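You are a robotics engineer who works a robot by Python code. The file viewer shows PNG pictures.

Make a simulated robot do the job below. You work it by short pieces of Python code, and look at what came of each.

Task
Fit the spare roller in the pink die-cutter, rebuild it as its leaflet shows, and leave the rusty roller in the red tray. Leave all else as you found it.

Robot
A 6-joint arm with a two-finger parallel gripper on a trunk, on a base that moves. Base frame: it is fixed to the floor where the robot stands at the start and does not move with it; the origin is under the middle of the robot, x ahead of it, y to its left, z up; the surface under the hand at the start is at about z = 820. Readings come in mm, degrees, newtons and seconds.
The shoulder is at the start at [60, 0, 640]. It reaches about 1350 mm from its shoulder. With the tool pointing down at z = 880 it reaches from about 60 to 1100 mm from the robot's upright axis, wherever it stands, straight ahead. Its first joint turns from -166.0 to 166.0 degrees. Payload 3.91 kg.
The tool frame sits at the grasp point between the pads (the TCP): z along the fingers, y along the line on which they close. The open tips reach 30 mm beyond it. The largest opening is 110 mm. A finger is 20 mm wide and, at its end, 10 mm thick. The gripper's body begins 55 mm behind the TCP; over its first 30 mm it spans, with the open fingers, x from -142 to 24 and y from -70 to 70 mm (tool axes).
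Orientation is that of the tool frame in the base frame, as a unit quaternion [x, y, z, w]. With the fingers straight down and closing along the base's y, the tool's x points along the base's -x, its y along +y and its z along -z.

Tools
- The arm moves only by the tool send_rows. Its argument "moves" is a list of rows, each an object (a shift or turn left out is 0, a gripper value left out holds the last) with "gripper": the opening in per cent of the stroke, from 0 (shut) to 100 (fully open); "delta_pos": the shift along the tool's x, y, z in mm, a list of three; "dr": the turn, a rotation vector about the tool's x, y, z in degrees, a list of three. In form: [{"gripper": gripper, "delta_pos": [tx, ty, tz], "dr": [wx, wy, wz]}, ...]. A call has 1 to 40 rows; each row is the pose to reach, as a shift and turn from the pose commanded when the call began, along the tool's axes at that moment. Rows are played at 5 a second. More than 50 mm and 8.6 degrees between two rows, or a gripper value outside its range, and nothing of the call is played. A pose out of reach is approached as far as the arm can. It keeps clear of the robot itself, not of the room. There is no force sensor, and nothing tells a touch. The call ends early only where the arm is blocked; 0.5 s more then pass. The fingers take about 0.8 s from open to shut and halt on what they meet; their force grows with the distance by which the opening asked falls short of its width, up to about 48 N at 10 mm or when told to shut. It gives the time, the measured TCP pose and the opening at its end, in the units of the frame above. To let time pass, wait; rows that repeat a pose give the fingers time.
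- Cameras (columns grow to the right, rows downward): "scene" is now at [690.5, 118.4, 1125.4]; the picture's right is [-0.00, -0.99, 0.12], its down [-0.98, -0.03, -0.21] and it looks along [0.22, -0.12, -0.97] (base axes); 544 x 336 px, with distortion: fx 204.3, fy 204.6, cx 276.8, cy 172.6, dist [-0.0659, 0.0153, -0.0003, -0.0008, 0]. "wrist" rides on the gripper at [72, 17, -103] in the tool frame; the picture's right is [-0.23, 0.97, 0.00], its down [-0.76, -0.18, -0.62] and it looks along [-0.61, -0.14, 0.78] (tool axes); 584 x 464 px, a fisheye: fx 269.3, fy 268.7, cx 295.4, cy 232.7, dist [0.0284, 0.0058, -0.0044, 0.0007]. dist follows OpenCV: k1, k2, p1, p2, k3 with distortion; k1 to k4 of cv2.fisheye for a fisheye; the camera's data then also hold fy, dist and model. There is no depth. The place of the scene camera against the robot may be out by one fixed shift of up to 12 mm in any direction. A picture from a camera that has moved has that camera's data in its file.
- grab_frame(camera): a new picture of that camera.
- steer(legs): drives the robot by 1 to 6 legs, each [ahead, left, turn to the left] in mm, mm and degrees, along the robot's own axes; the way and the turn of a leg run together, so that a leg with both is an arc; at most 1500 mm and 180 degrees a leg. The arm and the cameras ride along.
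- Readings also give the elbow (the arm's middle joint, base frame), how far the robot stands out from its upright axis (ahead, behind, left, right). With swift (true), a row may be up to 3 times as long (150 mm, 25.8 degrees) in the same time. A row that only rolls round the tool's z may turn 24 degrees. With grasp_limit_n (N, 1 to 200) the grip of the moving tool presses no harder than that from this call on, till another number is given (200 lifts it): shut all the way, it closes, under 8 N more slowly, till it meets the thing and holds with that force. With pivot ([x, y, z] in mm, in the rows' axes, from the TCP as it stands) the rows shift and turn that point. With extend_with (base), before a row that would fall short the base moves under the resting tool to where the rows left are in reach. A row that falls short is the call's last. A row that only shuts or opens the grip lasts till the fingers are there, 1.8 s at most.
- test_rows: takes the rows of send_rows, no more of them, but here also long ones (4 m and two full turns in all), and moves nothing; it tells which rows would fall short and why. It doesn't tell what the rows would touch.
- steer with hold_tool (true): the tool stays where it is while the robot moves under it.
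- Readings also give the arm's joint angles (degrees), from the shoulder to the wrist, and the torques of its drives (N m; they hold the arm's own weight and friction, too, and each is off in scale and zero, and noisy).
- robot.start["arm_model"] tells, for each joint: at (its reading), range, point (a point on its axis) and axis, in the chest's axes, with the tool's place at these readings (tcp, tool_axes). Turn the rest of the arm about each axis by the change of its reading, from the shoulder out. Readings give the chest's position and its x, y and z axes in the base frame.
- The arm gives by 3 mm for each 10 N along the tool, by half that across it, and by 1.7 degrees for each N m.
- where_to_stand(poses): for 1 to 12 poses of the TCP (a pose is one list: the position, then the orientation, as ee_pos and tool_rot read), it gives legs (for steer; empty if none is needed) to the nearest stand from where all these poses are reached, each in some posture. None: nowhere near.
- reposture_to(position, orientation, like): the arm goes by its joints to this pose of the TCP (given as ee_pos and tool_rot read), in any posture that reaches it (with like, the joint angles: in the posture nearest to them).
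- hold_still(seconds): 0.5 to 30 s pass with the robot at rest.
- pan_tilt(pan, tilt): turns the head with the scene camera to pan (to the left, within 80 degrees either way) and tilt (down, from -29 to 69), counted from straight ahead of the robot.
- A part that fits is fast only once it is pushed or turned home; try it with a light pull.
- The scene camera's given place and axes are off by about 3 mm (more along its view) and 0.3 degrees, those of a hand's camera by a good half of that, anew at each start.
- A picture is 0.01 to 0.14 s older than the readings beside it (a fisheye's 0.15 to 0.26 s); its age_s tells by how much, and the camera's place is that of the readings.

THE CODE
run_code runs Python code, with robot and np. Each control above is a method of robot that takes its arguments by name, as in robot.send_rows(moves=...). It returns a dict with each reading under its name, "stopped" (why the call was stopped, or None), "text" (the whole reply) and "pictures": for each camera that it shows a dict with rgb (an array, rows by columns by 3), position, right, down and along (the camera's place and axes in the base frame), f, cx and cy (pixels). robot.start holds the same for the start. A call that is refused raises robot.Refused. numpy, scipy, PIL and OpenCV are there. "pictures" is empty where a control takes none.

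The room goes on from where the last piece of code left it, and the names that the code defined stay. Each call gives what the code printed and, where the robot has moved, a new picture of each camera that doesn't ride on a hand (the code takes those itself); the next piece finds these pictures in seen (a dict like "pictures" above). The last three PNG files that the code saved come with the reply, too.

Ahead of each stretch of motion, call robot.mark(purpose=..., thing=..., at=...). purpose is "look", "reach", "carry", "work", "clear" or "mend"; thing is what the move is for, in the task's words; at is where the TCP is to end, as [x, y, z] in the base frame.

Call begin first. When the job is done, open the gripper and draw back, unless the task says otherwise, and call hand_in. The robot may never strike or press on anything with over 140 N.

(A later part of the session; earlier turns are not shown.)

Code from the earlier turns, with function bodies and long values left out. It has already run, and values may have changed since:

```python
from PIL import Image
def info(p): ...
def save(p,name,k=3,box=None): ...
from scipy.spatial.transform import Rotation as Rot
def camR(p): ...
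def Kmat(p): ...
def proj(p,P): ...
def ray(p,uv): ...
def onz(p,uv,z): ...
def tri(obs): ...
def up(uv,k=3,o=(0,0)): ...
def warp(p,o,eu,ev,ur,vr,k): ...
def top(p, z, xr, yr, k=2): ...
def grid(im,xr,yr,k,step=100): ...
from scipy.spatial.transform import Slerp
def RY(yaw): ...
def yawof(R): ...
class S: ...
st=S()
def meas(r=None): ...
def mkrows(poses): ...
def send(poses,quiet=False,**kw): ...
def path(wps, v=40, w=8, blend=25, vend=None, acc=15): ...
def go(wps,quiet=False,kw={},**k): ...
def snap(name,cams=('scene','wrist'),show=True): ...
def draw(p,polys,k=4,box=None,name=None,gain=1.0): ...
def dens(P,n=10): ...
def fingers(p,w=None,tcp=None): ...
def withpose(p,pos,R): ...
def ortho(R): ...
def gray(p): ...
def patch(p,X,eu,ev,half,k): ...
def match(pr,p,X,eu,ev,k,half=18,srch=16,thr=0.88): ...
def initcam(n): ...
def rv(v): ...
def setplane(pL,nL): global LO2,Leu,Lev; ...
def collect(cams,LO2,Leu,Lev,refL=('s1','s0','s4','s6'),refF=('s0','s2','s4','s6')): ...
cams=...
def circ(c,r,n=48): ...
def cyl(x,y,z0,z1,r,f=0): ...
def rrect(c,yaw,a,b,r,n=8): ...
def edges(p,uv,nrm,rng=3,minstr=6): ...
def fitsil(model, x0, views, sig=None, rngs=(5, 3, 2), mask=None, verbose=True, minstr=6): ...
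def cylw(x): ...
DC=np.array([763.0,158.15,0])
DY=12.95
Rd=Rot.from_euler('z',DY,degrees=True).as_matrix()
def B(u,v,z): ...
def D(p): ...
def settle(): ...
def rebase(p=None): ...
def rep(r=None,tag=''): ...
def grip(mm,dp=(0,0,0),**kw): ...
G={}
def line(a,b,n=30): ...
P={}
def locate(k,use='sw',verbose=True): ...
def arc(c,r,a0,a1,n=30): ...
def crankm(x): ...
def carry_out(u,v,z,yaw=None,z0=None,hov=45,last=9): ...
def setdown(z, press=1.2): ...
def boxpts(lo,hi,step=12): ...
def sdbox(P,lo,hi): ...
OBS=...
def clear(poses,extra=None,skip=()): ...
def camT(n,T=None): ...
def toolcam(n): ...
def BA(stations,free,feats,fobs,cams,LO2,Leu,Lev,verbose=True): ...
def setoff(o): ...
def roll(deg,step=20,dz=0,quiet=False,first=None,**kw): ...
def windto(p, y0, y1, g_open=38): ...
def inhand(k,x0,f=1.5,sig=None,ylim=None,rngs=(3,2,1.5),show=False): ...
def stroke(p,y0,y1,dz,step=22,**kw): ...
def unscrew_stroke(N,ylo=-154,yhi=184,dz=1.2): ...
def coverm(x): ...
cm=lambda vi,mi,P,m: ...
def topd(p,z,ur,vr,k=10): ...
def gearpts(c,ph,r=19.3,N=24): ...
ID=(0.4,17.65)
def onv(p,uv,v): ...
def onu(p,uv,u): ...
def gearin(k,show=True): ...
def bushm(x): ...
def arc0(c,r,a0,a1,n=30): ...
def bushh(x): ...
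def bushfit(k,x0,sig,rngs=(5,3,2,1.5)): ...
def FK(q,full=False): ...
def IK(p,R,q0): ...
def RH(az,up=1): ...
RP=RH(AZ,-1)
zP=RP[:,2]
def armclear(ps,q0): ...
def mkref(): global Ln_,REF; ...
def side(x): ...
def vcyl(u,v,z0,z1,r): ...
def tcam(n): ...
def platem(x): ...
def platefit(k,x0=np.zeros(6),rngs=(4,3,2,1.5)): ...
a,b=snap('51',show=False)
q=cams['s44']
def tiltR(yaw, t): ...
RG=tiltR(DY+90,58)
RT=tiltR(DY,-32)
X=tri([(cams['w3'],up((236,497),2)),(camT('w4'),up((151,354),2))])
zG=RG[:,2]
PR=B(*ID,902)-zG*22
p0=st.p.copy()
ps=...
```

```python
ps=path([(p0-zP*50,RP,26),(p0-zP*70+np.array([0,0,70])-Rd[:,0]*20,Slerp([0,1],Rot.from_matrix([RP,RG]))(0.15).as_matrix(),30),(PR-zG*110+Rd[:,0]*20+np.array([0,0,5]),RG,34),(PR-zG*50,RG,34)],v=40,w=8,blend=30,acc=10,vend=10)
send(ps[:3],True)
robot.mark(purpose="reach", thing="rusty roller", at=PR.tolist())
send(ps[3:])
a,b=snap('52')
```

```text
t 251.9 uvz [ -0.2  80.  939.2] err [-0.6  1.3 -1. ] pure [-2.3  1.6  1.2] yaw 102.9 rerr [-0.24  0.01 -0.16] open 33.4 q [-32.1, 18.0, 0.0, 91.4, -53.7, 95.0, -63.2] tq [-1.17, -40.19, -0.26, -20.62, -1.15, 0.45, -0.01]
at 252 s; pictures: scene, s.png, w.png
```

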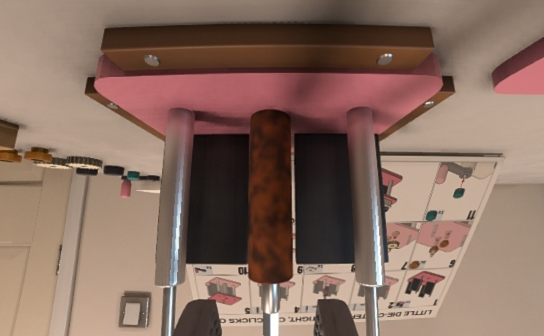

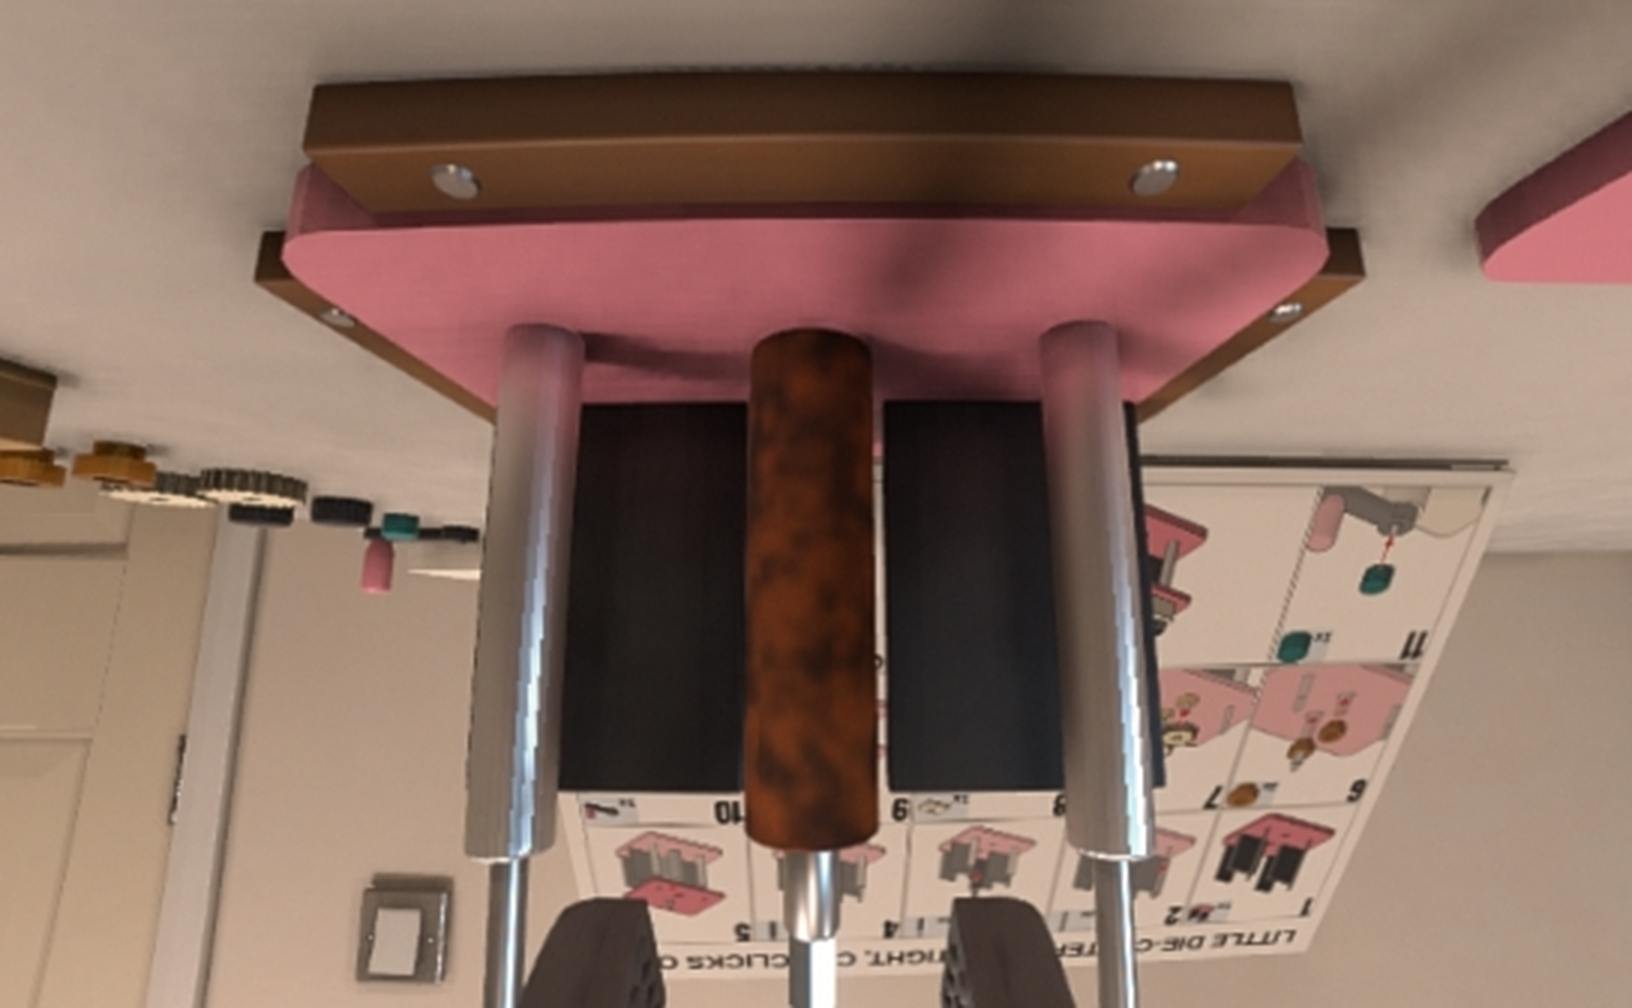

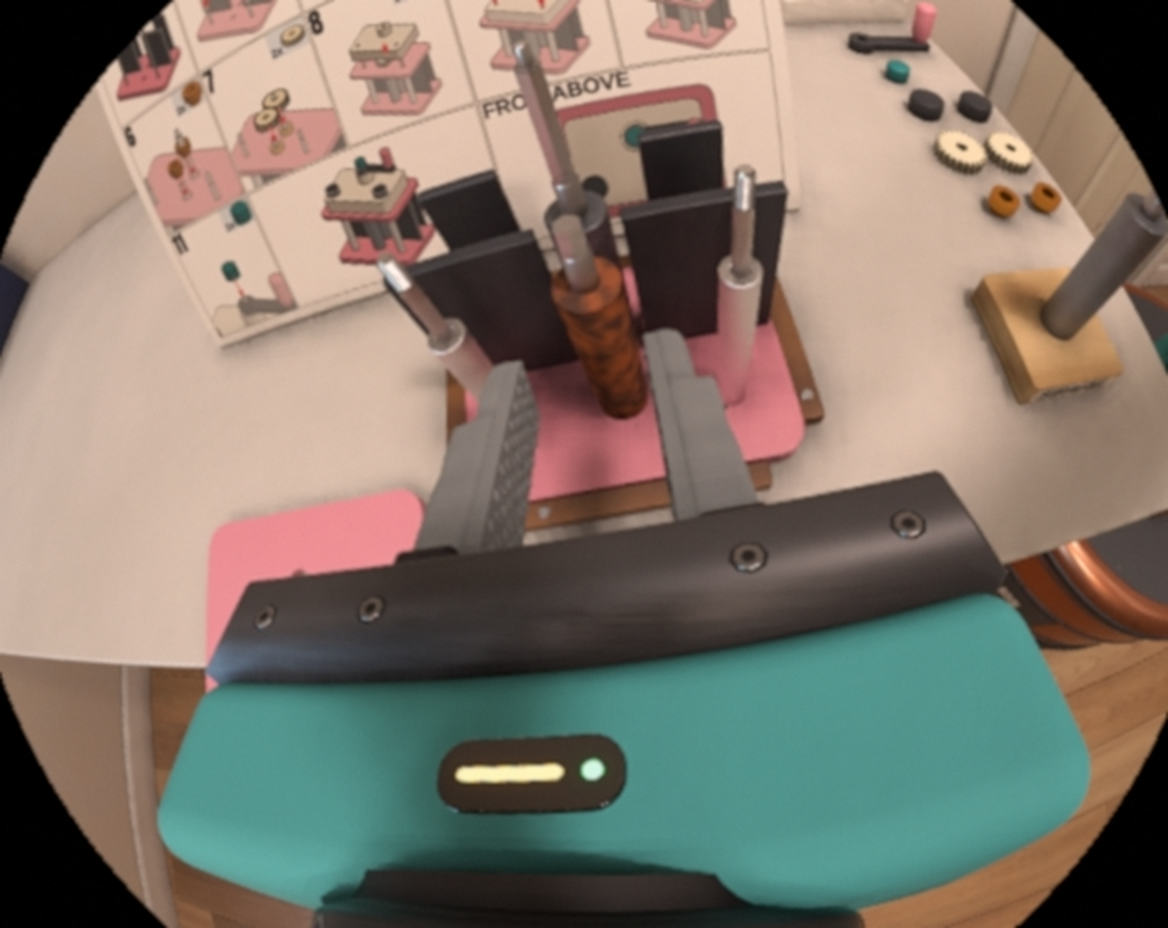

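```python
locate('52','s')
def rollm(x): return [(cyl(*B(x[0],x[1],0)[:2],x[2],x[3],x[4]),'hull')]
xr_=fitsil(rollm,[0.4,17.65,833.5,921,11.6],[cams['s52'],cams['s44'],cams['w44']],rngs=(3,2,1.5),minstr=3)
go([(PR,RG,33)],v=16,acc=7,vend=4)
robot.mark(purpose="work", thing="rusty roller", at=(PR+np.array([0,0,40])).tolist())
send([(st.p,st.R,0)],grasp_limit_n=200); G['rusty']=meas()
go([(st.p+np.array([0,0,32]),None,None)],v=8,acc=3,vend=8)
a,b=snap('53')
```

```text
locate 52 [  0.11  79.43 939.63] d [ 0.28 -0.59  0.43] [-0.03 -0.01  0.04] {'s': (41, 0.19)}
[  0.47  18.51 833.12 921.03  11.6 ] [(153, 0.26), (125, 0.4), (127, 0.5)]
 t 253.5 uvz [ -1.2  37.3 912.2] err [-1.6  1.  -1.5] pure [-3.3  1.3  0.7] yaw 102.9 rerr [-0.1   0.02 -0.15] open 33.4 q [-29.1, 17.5, 0.0, 95.0, -54.6, 90.8, -62.3] tq [-1.66, -39.49, -1.04, -20.42, -1.21, 0.49, 0.06] 
 t 254.1 uvz [  0.8  38.8 912.8] err [ 0.4  2.4 -0.9] pure [-1.3  2.7  1.3] yaw 103.0 rerr [-0.28  0.04 -0.08] open 23.0 q [-29.1, 17.5, 0.0, 95.0, -54.7, 90.9, -62.3] tq [-0.57, -38.83, -0.07, -19.71, -0.97, 0.54, -0.01] 
 t 255.5 uvz [ -0.2  36.6 943.9] err [-0.6  0.3 -1.8] pure [-2.3  0.6  0.4] yaw 102.9 rerr [ 0.02  0.01 -0.05] open 23.0 q [-28.9, 16.7, 0.0, 92.7, -54.7, 92.6, -65.0] tq [-0.99, -41.49, -0.25, -22.21, -1.89, 0.85, 0.06]
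at 256 s; pictures: scene, s.png, w.png
```

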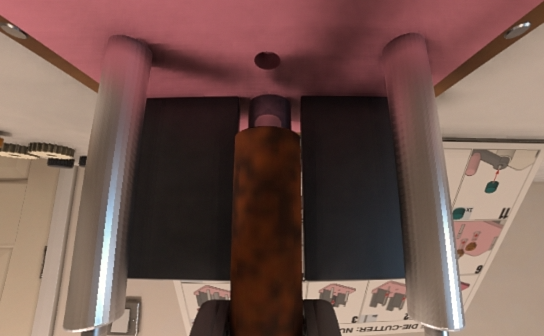

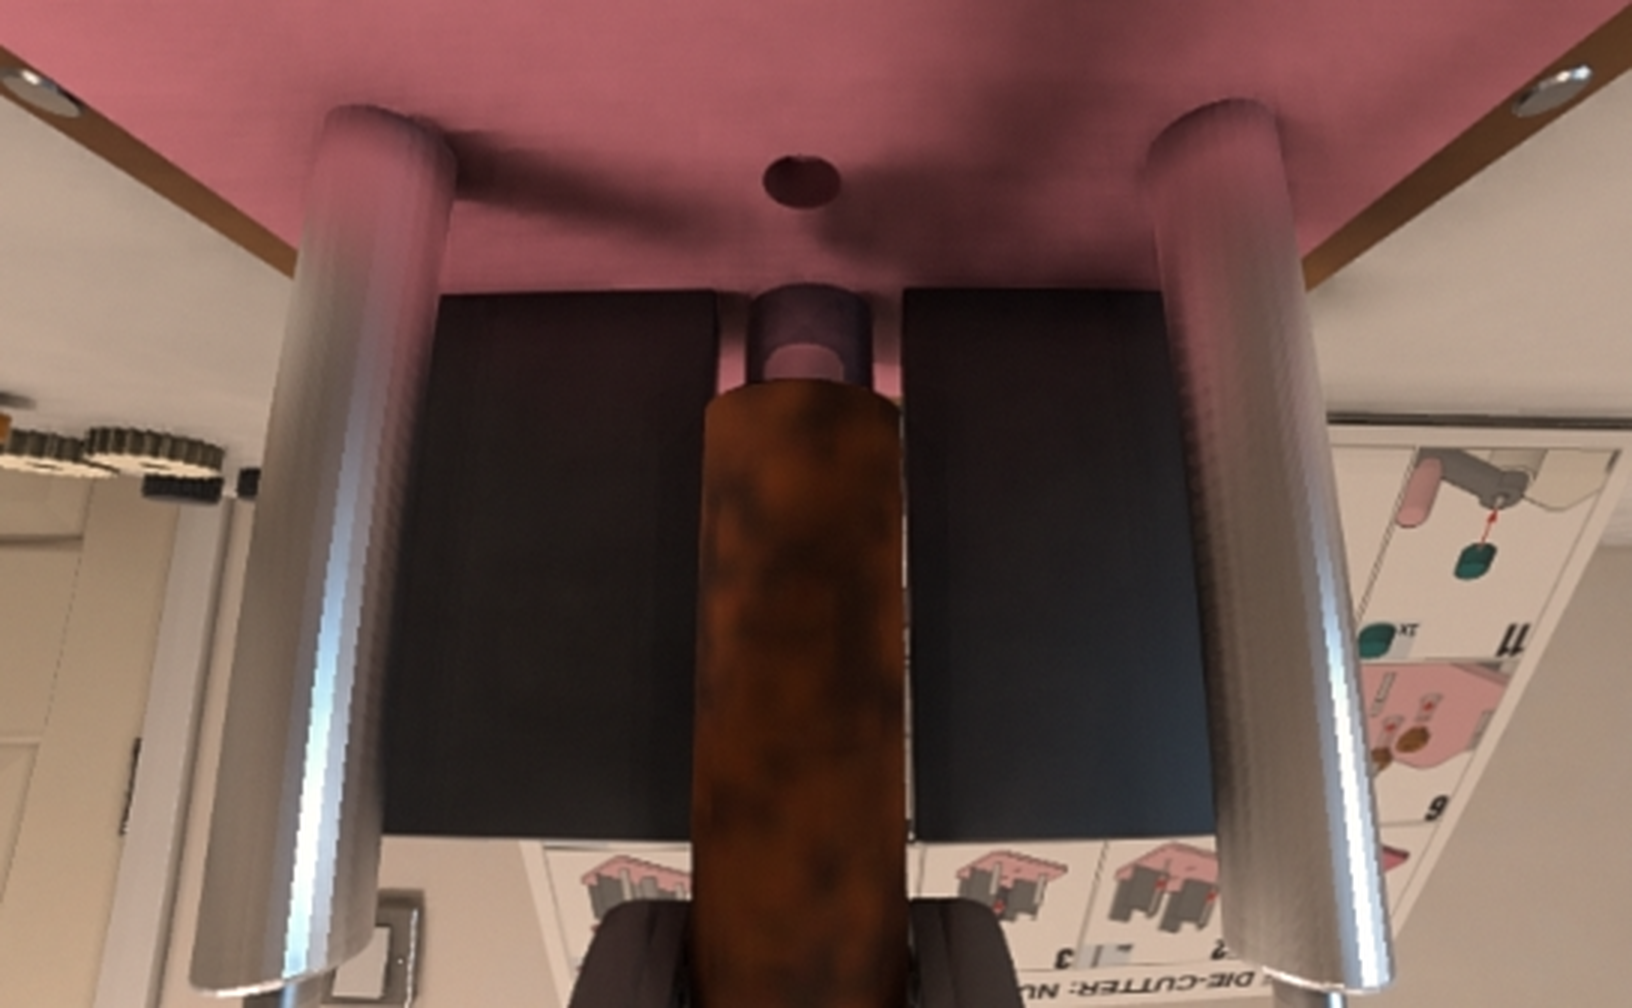

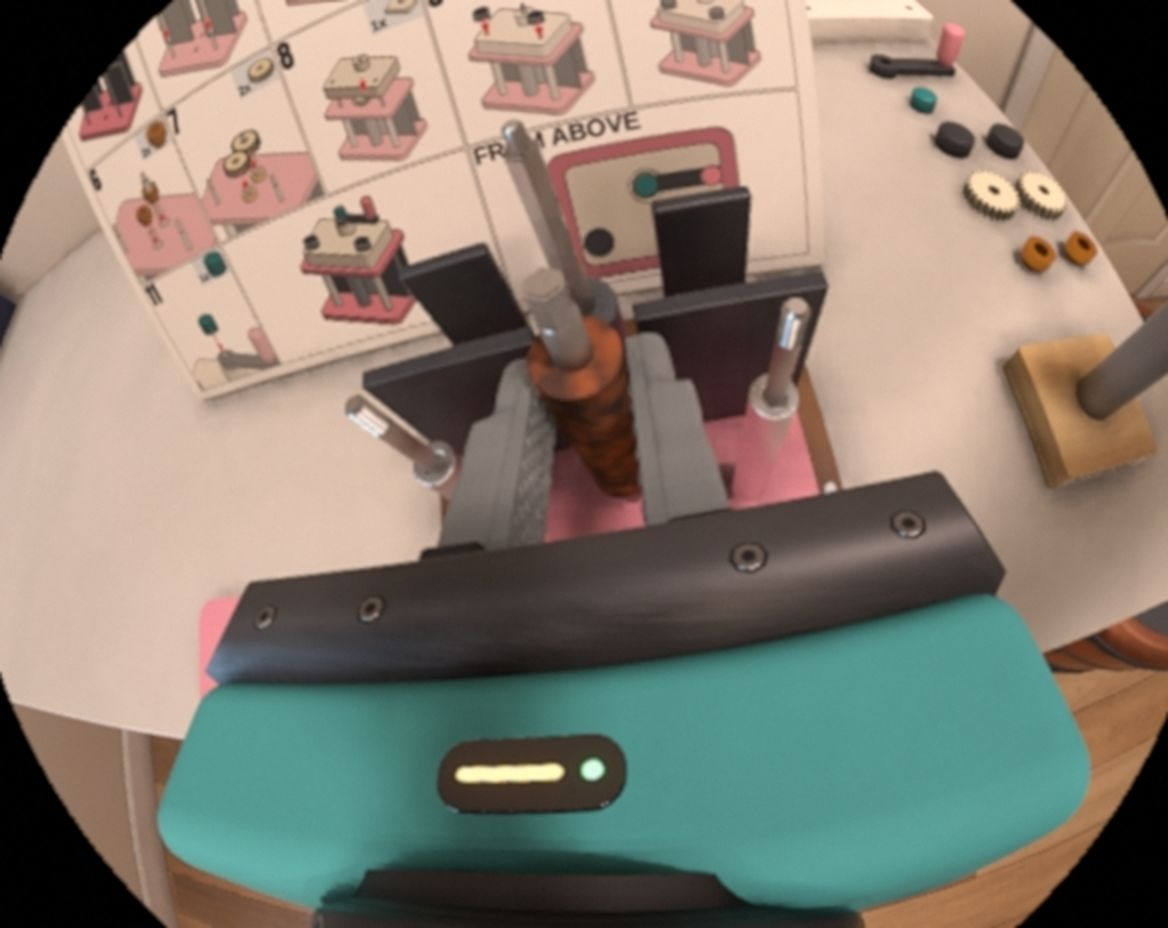

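```python
locate('53','s'); q=cams['s53']
xhole=fitsil(lambda x:[(circ(B(x[0],x[1],833.05),x[2]),'curve')],[0.4,17.8,5],[q],rngs=(4,2,1.5),minstr=2)
Tq=locate('53','s',False); zq=Tq[0][2]
print('stub end',onv(q,up((803,343)),18.3+4.6),'w',onv(q,up((764,375)),18.3),onv(q,up((843,375)),18.3),'body end',onv(q,up((803,379)),18.3+11.6))
draw(q,[circ(B(xhole[0],xhole[1],833.05),xhole[2])],10,(225,35,310,145),'a.png',2)
tz=np.linspace(-80,47,14); heldR=np.vstack([np.array([0,0,22.])+(circ((0,0,z),11.6 if -69<z<20 else 5,8))@RG for z in tz])
OBS['tray']=((-150,-415,820),(30,-295,855))
def Ri(t): return Slerp([0,1],Rot.from_matrix([RG,RT]))(t).as_matrix()
print(np.degrees(Rot.from_matrix(RG.T@RT).magnitude()))
ps=path([(B(0,50,1000),RG,None),(B(-20,65,1075),Ri(.12),None),(B(-150,20,1110),Ri(.45),None),(B(-290,-130,1060),Ri(.9),None),(B(-290,-350,1010),RT,None),(B(-170,-355,985),RT,None)],v=45,w=8,blend=50,acc=10,vend=12)
print(len(ps),clear([(p,R,21) for p,R,g in ps],heldR),armclear(ps,st.r['joint angles']))
print(robot.test_rows(moves=mkrows(ps+[(B(-80,-355,856),RT,0)]))['text'])
```

```text
locate 53 [ -0.24  36.41 944.15] d [-0.05 -0.21  0.25] [-0.03  0.02 -0.03] {'s': (8, 0.17)}
[-0.33 19.24  5.1 ] [(35, 0.07)]
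stub end [  0.1  22.9 857.4] w [ -4.9  18.3 859.4] [  4.9  18.3 859.5] body end [  0.4  29.9 864.8]
119.99999999999999
26 [(('held', 'guides'), 15), (('fing', 'rodF'), 17), (('fing', 'rodN'), 18), (('held', 'shaft'), 22), (('fing', 'shaft'), 22), (('fing', 'tubeN'), 23)] ({'wall': 78}, array([-30., -22.,   0.,  81., -55.,  54., -69.]), array([ 33.,  17.,   0., 113.,  26., 101., -28.]))
every row is in reach
at 256 s; pictures: scene, a.png
```

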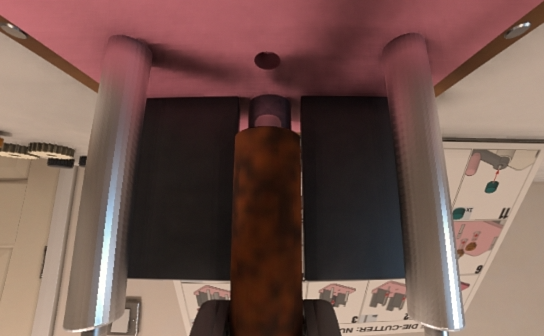

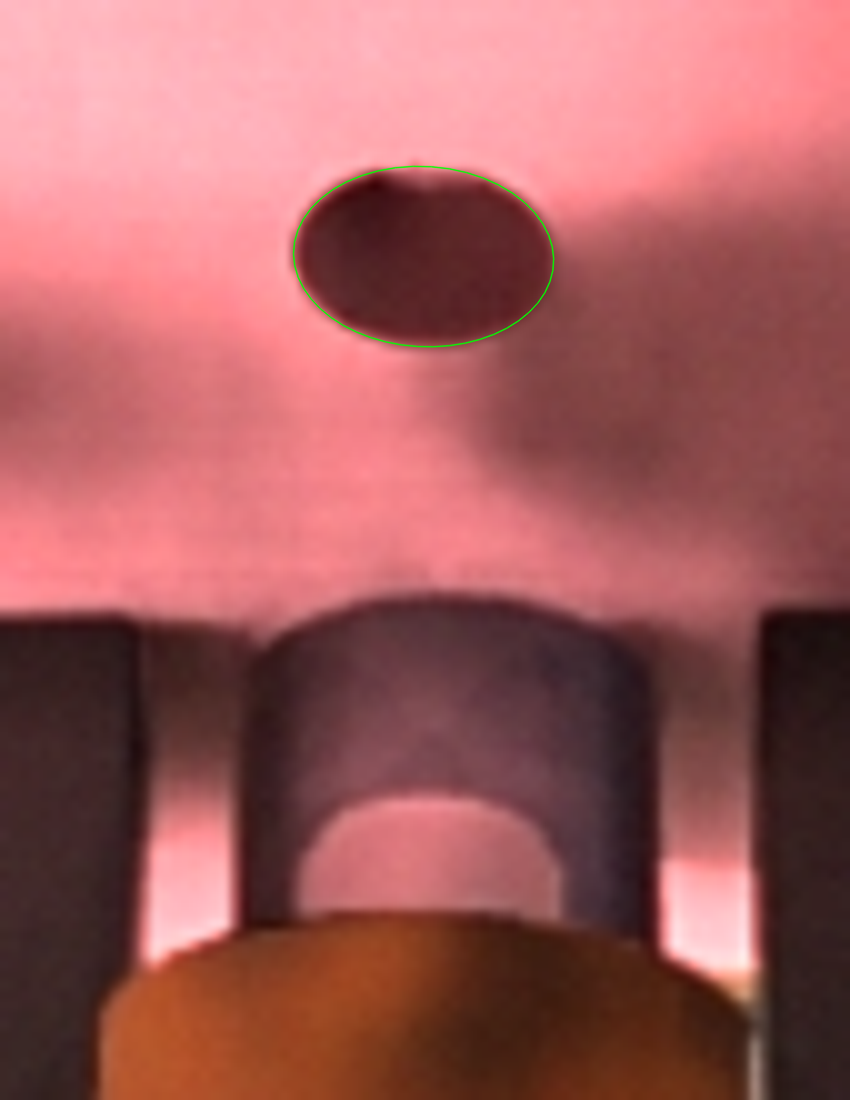

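```python
robot.mark(purpose="carry", thing="rusty roller", at=B(-80,-355,856).tolist())
send(ps)
a,b=snap('54')
```

```text
t 262.0 uvz [-171.5 -354.8  982.1] err [-1.5  0.2 -2.9] pure [-3.2  0.5 -0.7] yaw 13.0 rerr [-0.16  0.22  0.03] open 23.0 q [26.2, -2.4, 0.0, 105.1, 24.2, 53.9, -49.6] tq [-0.74, -24.75, -0.43, -23.65, 0.94, -0.91, 0.02]
at 262 s; pictures: scene, s.png, w.png
```

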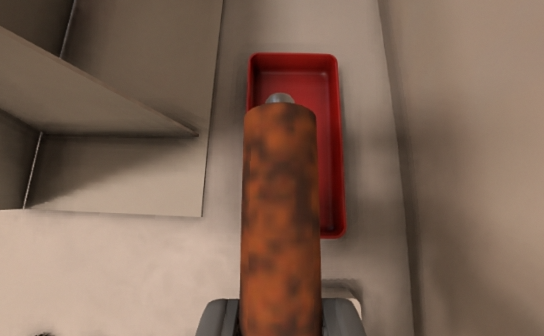

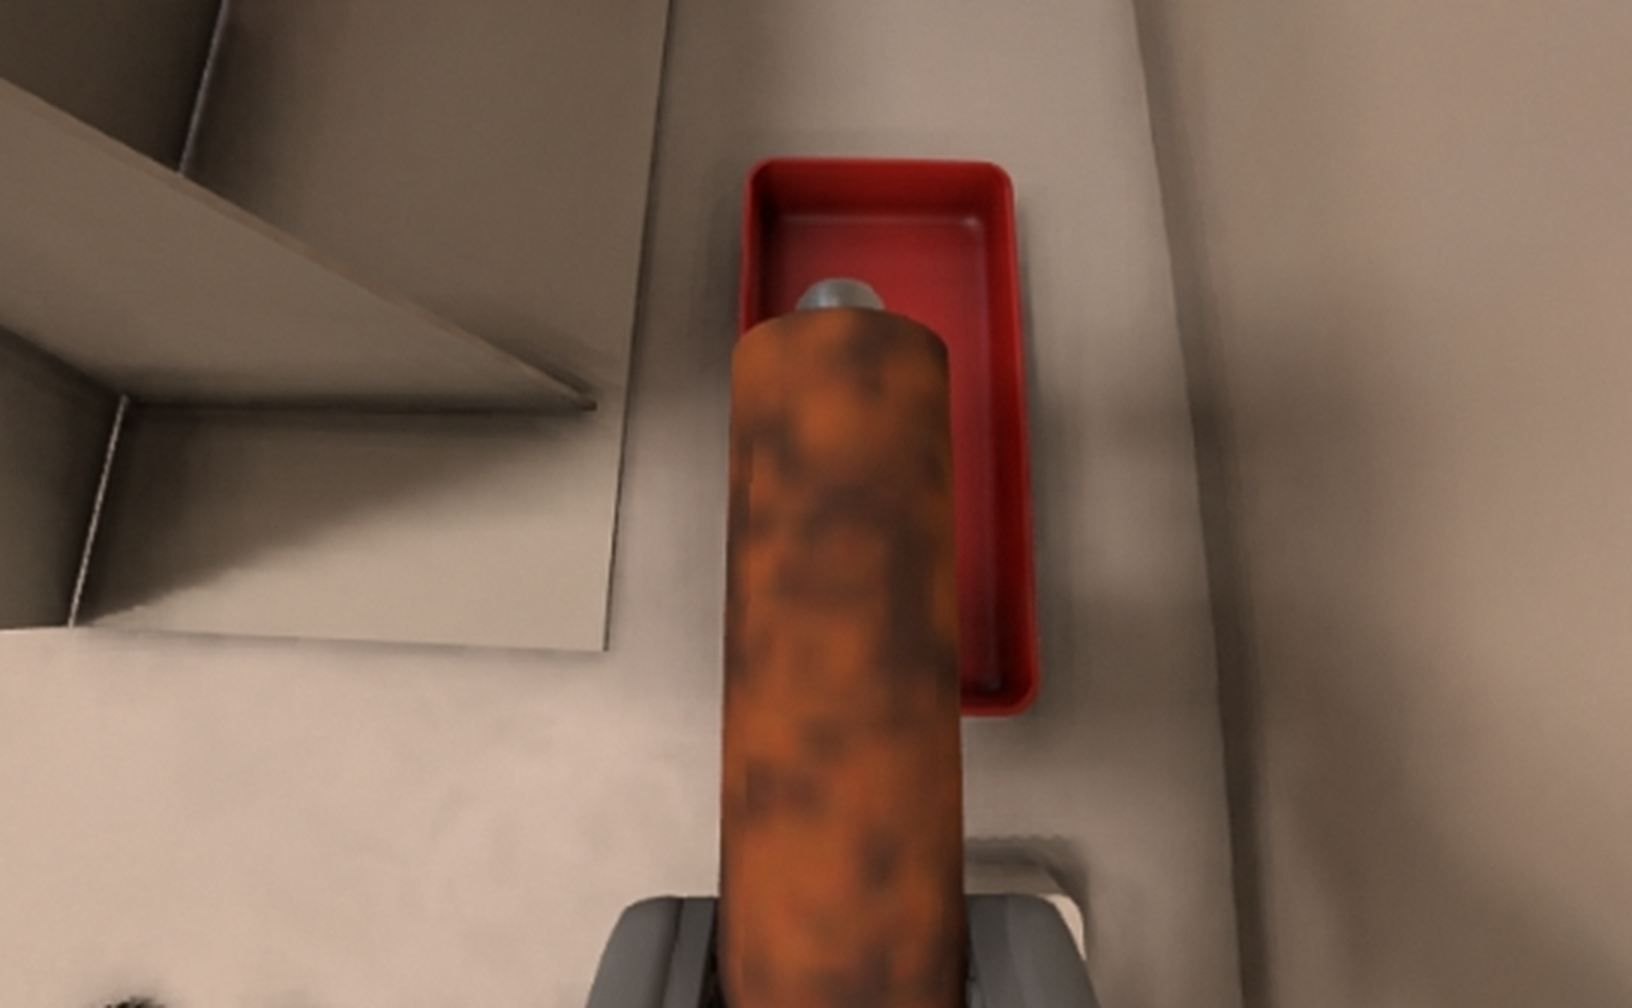

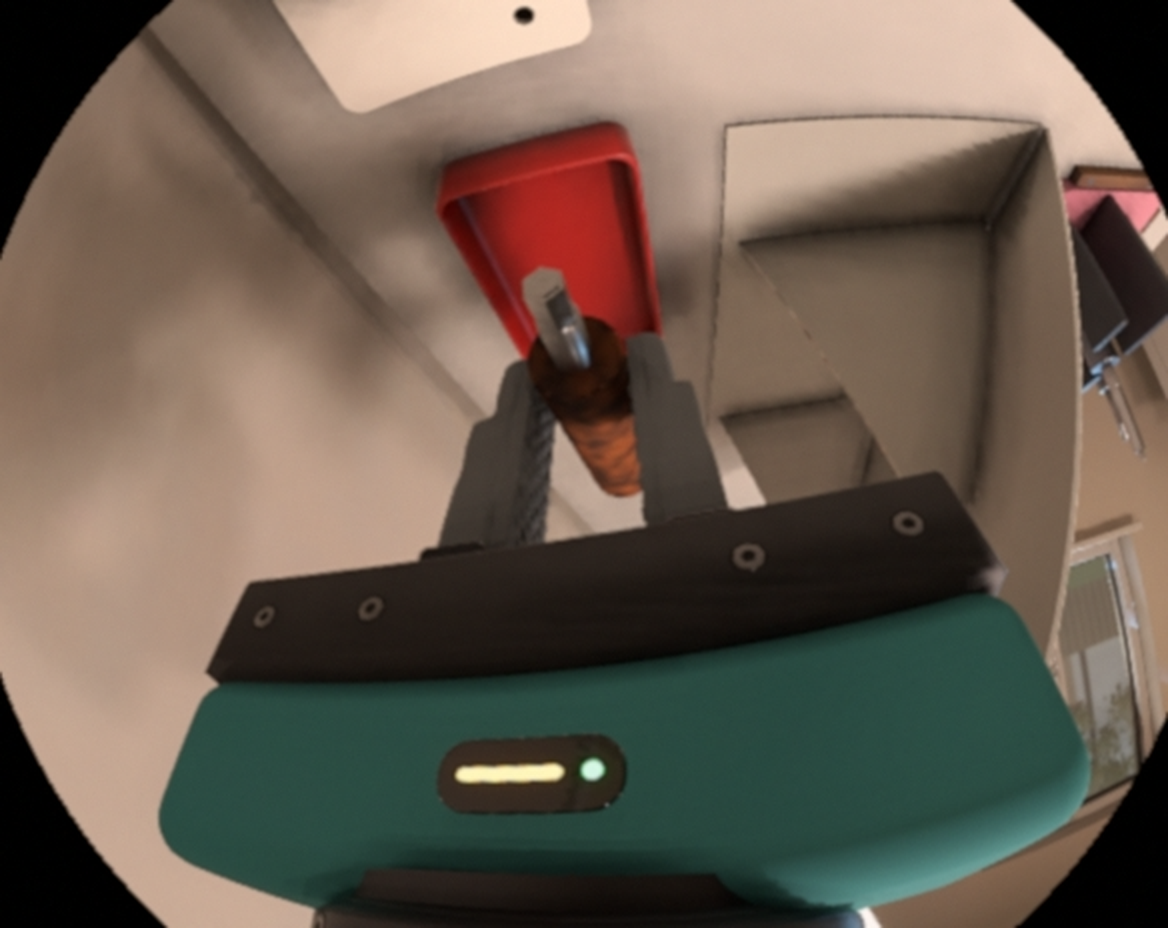

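```python
cams['s54']=camT('s54'); cams['w54']=camT('w54'); c=cams
X=tri([(c['s54'],up((1033,708))),(c['w54'],up((438,208),2)),(c['w3'],up((238,497),2))]); print(D(X[0]),X[1])
zr=X[0][2]
for uv in [(750,162),(1008,168),(1033,708)]: print(D(onz(c['s54'],up(uv),zr)))
print(D(onz(c['w54'],up((634,152),2),zr)))
xt=fitsil(lambda x:[(rrect(B(x[0],x[1],x[2]),DY+x[3],x[4],x[5],9),'curve')],[-62,-370,zr,0,170,85],[c['s54'],c['w54']],sig=[10,10,2,3,15,15],rngs=(8,5,3,2))
a=draw(c['s54'],[rrect(B(*xt[:3]),DY+xt[3],xt[4],xt[5],9)],3,(200,20,400,280)); b=draw(c['w54'],[rrect(B(*xt[:3]),DY+xt[3],xt[4],xt[5],9)],3,(180,20,380,280)); Image.fromarray(np.hstack([a,b])).save('a.png')
print('stand',D(onz(c['s54'],up((606,650)),821)),D(onz(c['s54'],up((595,405)),821)),'wall',D(onz(c['s54'],up((1215,650)),820.3)))
```

```text
[-143.26 -411.51  847.6 ] [array([-1.7, -2.4]), array([-0.1, -1.8]), array([-1. ,  0.5])]
[  31.53 -328.32  847.6 ]
[  30.05 -415.61  847.6 ]
[-145.35 -412.9   847.6 ]
[-144.25 -325.26  847.6 ]
[ -58.33 -369.78  851.34   -0.89  175.99   88.6 ] [(197, 0.24), (133, 0.38)]
stand [-129.64 -280.38  821.  ] [ -44.62 -271.69  821.  ] wall [-131.4  -486.45  820.3 ]
at 262 s; pictures: a.png
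```

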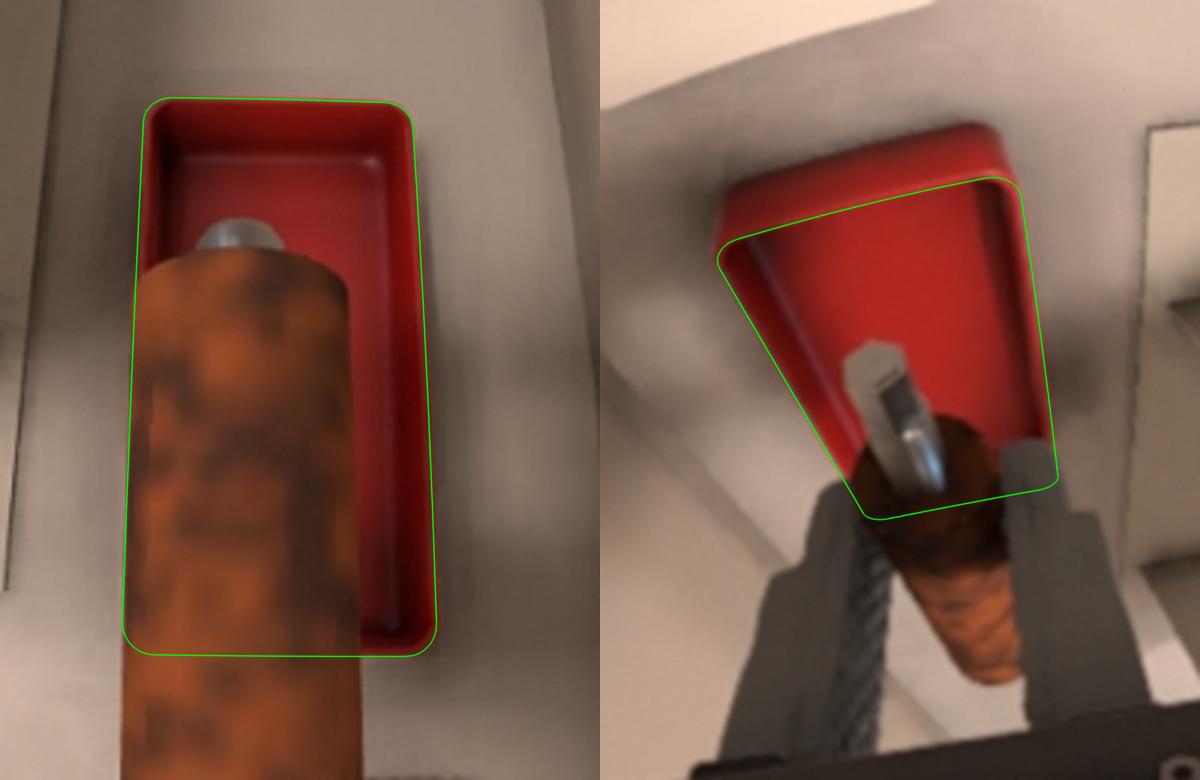

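```python
del OBS['tray']
ps=path([(B(-80,-370,930),RT,None),(B(-80,-370,864),RT,None)],v=35,blend=35,acc=10,vend=8)
print(clear([(p,R,30) for p,R,g in ps]+[(B(-80,-370,853),RT,30)],heldR))
send(ps)
t4=st.r['joint torques'][3]
setdown(854.0,0.3)
a,b=snap('55')
```

```text
[(('fing', 'table'), 2), (('held', 'table'), 2), (('cam', 'cover'), 10), (('body', 'wall'), 46), (('cam', 'crank'), 48), (('cam', 'table'), 54)]
 t 263.9 uvz [ -80.3 -371.4  863.3] err [-0.3 -1.4 -0.7] pure [-2.  -1.1  1.5] yaw 12.9 rerr [ 0.13 -0.11 -0.02] open 23.0 q [22.2, 7.9, 0.0, 106.1, 27.3, 42.0, -51.8] tq [-1.27, -33.4, -0.27, -22.67, 0.64, -0.81, -0.05] 
 t 264.8 uvz [ -79.5 -369.5  854.7] err [0.5 0.5 0.3] pure [-1.2  0.8  2.5] yaw 12.8 rerr [ 0.06 -0.23 -0.16] open 23.0 q [22.2, 8.2, 0.0, 106.7, 28.0, 41.0, -52.6] tq [-0.35, -30.18, -0.16, -18.43, 0.13, -0.22, 0.01]
at 265 s; pictures: scene, s.png, w.png
```

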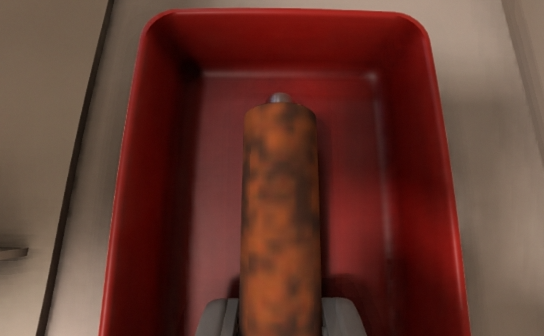

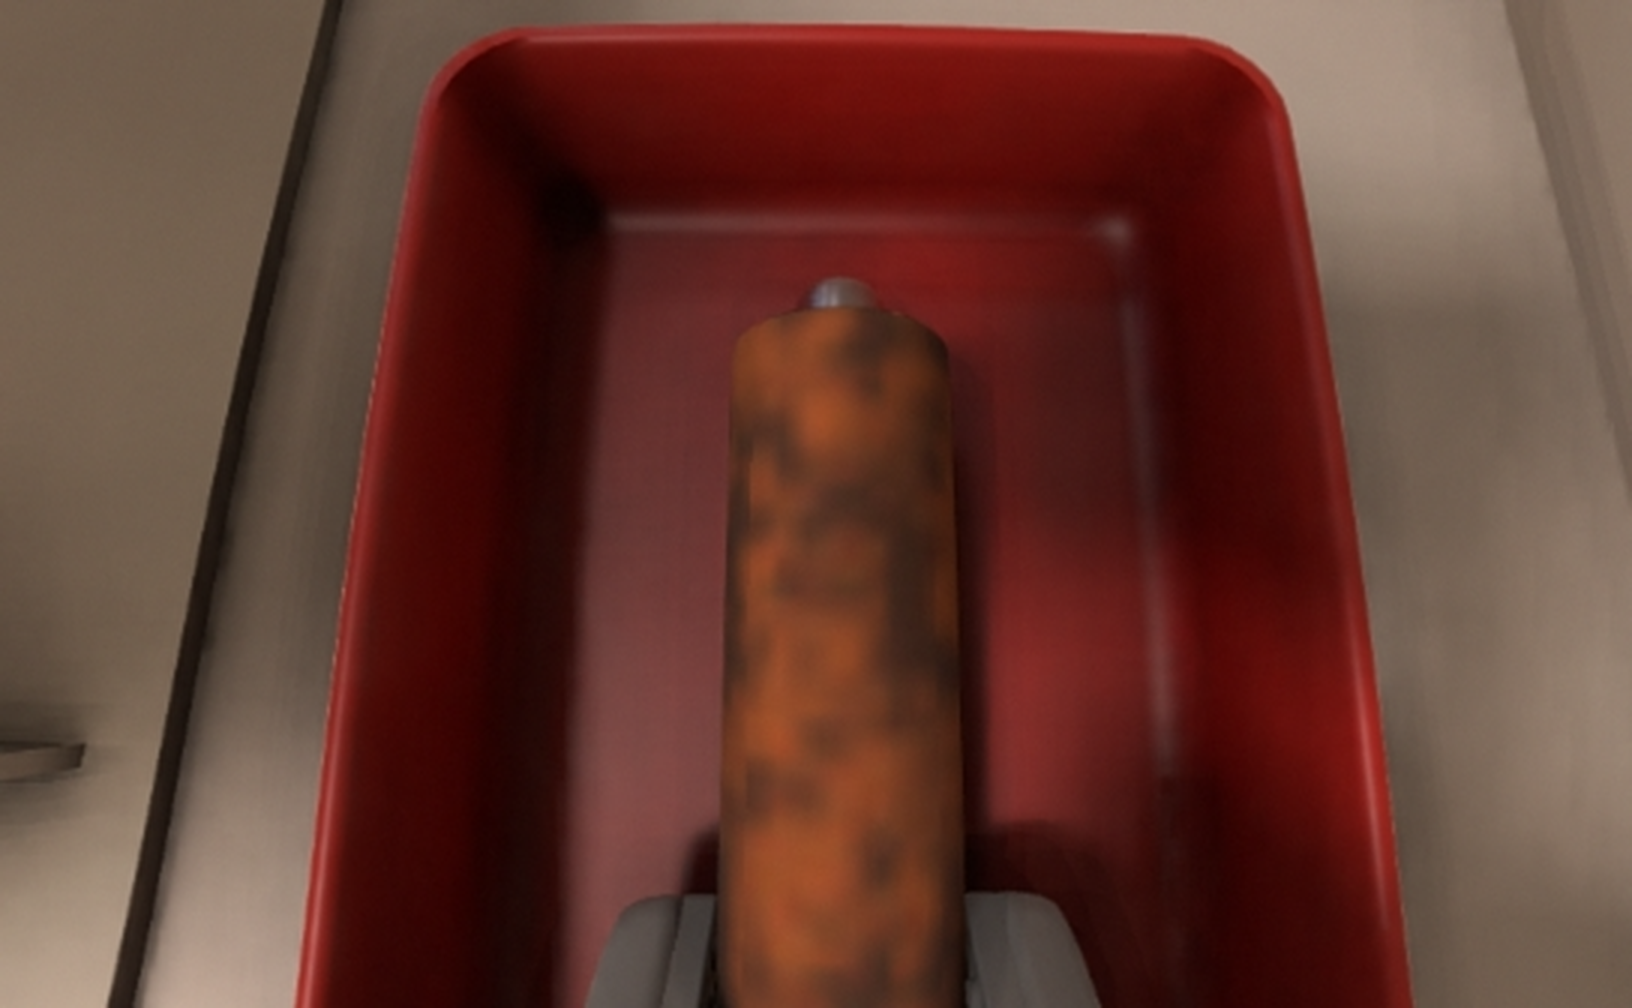

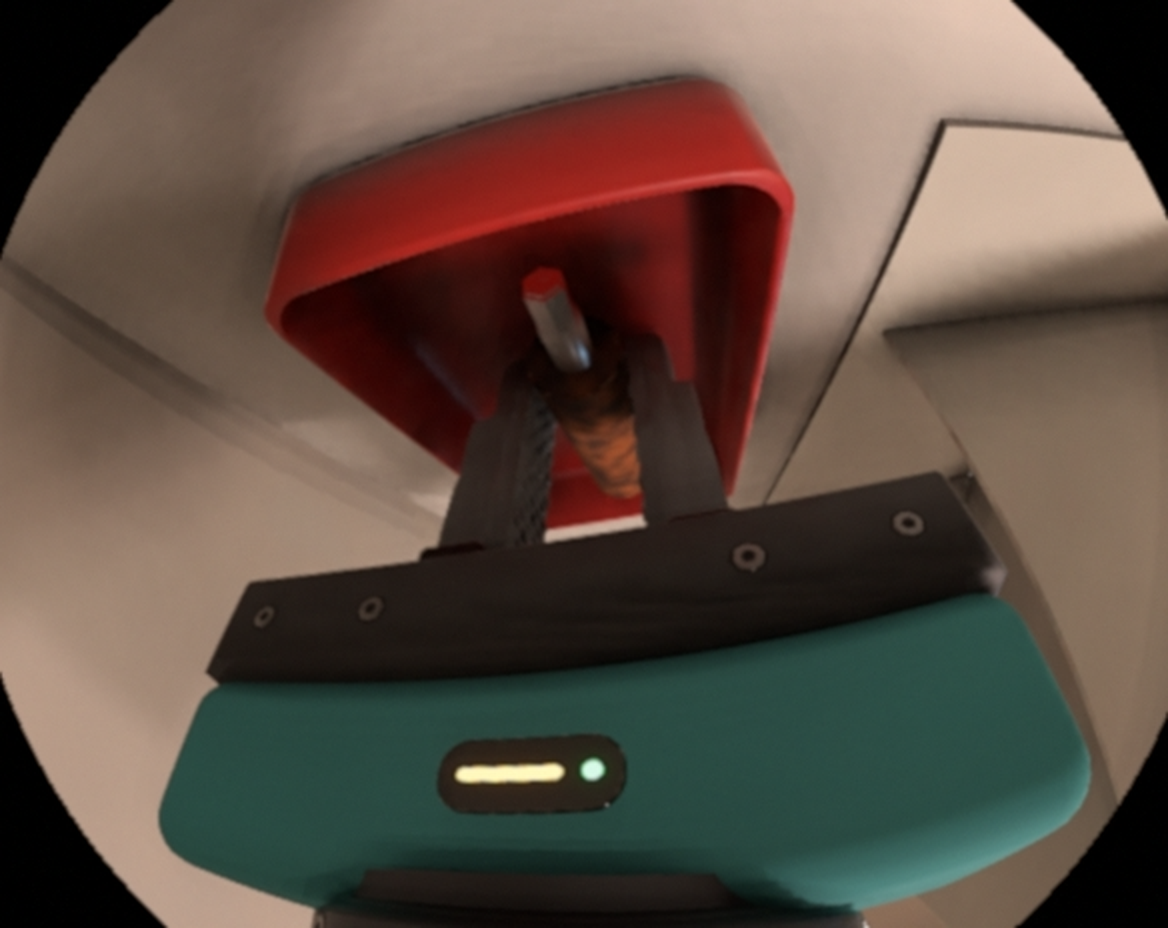

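```python
robot.mark(purpose="clear", thing="rusty roller", at=B(-120,-370,950).tolist())
send([(st.p+np.array([0,0,.8]),st.R,34/1.1)]*2)
go([(B(-95,-370,915),RT,34),(B(-150,-366,975),RT,34)],v=35,blend=25,acc=10,vend=25,quiet=True)
a,b=snap('56',cams=('scene','wrist'),show=False); save(a,'a.png',2)
SPR=(-238.4,20.8)
OBS['tray']=((-150,-415,820),(30,-325,852))
ps=path([(B(-275,-340,1020),tiltR(DY,-18),34),(B(-275,-120,1040),DY,36),(B(*SPR,1030),DY,38),(B(*SPR,1000),DY,38)],v=45,w=8,blend=45,vend=10)
print(len(ps),clear(ps),armclear(ps,st.r['joint angles']))
robot.mark(purpose="reach", thing="spare roller", at=B(*SPR,938).tolist())
send(ps); settle(); rep()
a,b=snap('57')
```

```text
t 265.6 uvz [ -79.6 -370.8  854.8] err [ 0.4 -0.8 -0.4] pure [-1.3 -0.5  1.8] yaw 12.8 rerr [ 0.06 -0.23 -0.16] open 34.2 q [22.2, 8.2, 0.0, 106.8, 27.9, 41.0, -52.5] tq [-2.12, -30.04, -0.06, -17.56, 0.21, 0.04, 0.01] 
15 [(('fing', 'spare'), 14), (('head', 'leaf'), 47), (('body', 'wall'), 53), (('head', 'spare'), 73), (('body', 'leaf'), 74), (('head', 'wall'), 85)] ({'wall': 70}, array([-15., -13.,   0., 104.,  -0.,  55., -49.]), array([ 28.,  -1.,   0., 108.,  23.,  87.,   2.]))
 t 271.9 uvz [-237.9   19.5 1001.1] err [ 0.5 -1.3  1.1] pure [-1.2 -1.   3.3] yaw 12.7 rerr [ 0.08  0.35 -0.21] open 37.4 q [-14.9, -10.9, 0.0, 108.2, 0.2, 82.8, 2.0] tq [-1.26, -13.01, -0.31, -21.74, 0.04, -0.14, 0.0] 
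 t 272.4 uvz [-238.    19.5 1001.1] err [ 0.4 -1.3  1.1] pure [-1.3 -1.   3.3] yaw 12.7 rerr [ 0.08  0.35 -0.21] open 37.4 q [-14.9, -10.9, 0.0, 108.2, 0.2, 82.8, 2.0] tq [-1.75, -12.14, -0.84, -21.25, -0.11, -0.05, 0.01]
at 272 s; pictures: scene, a.png, s.png, w.png
```

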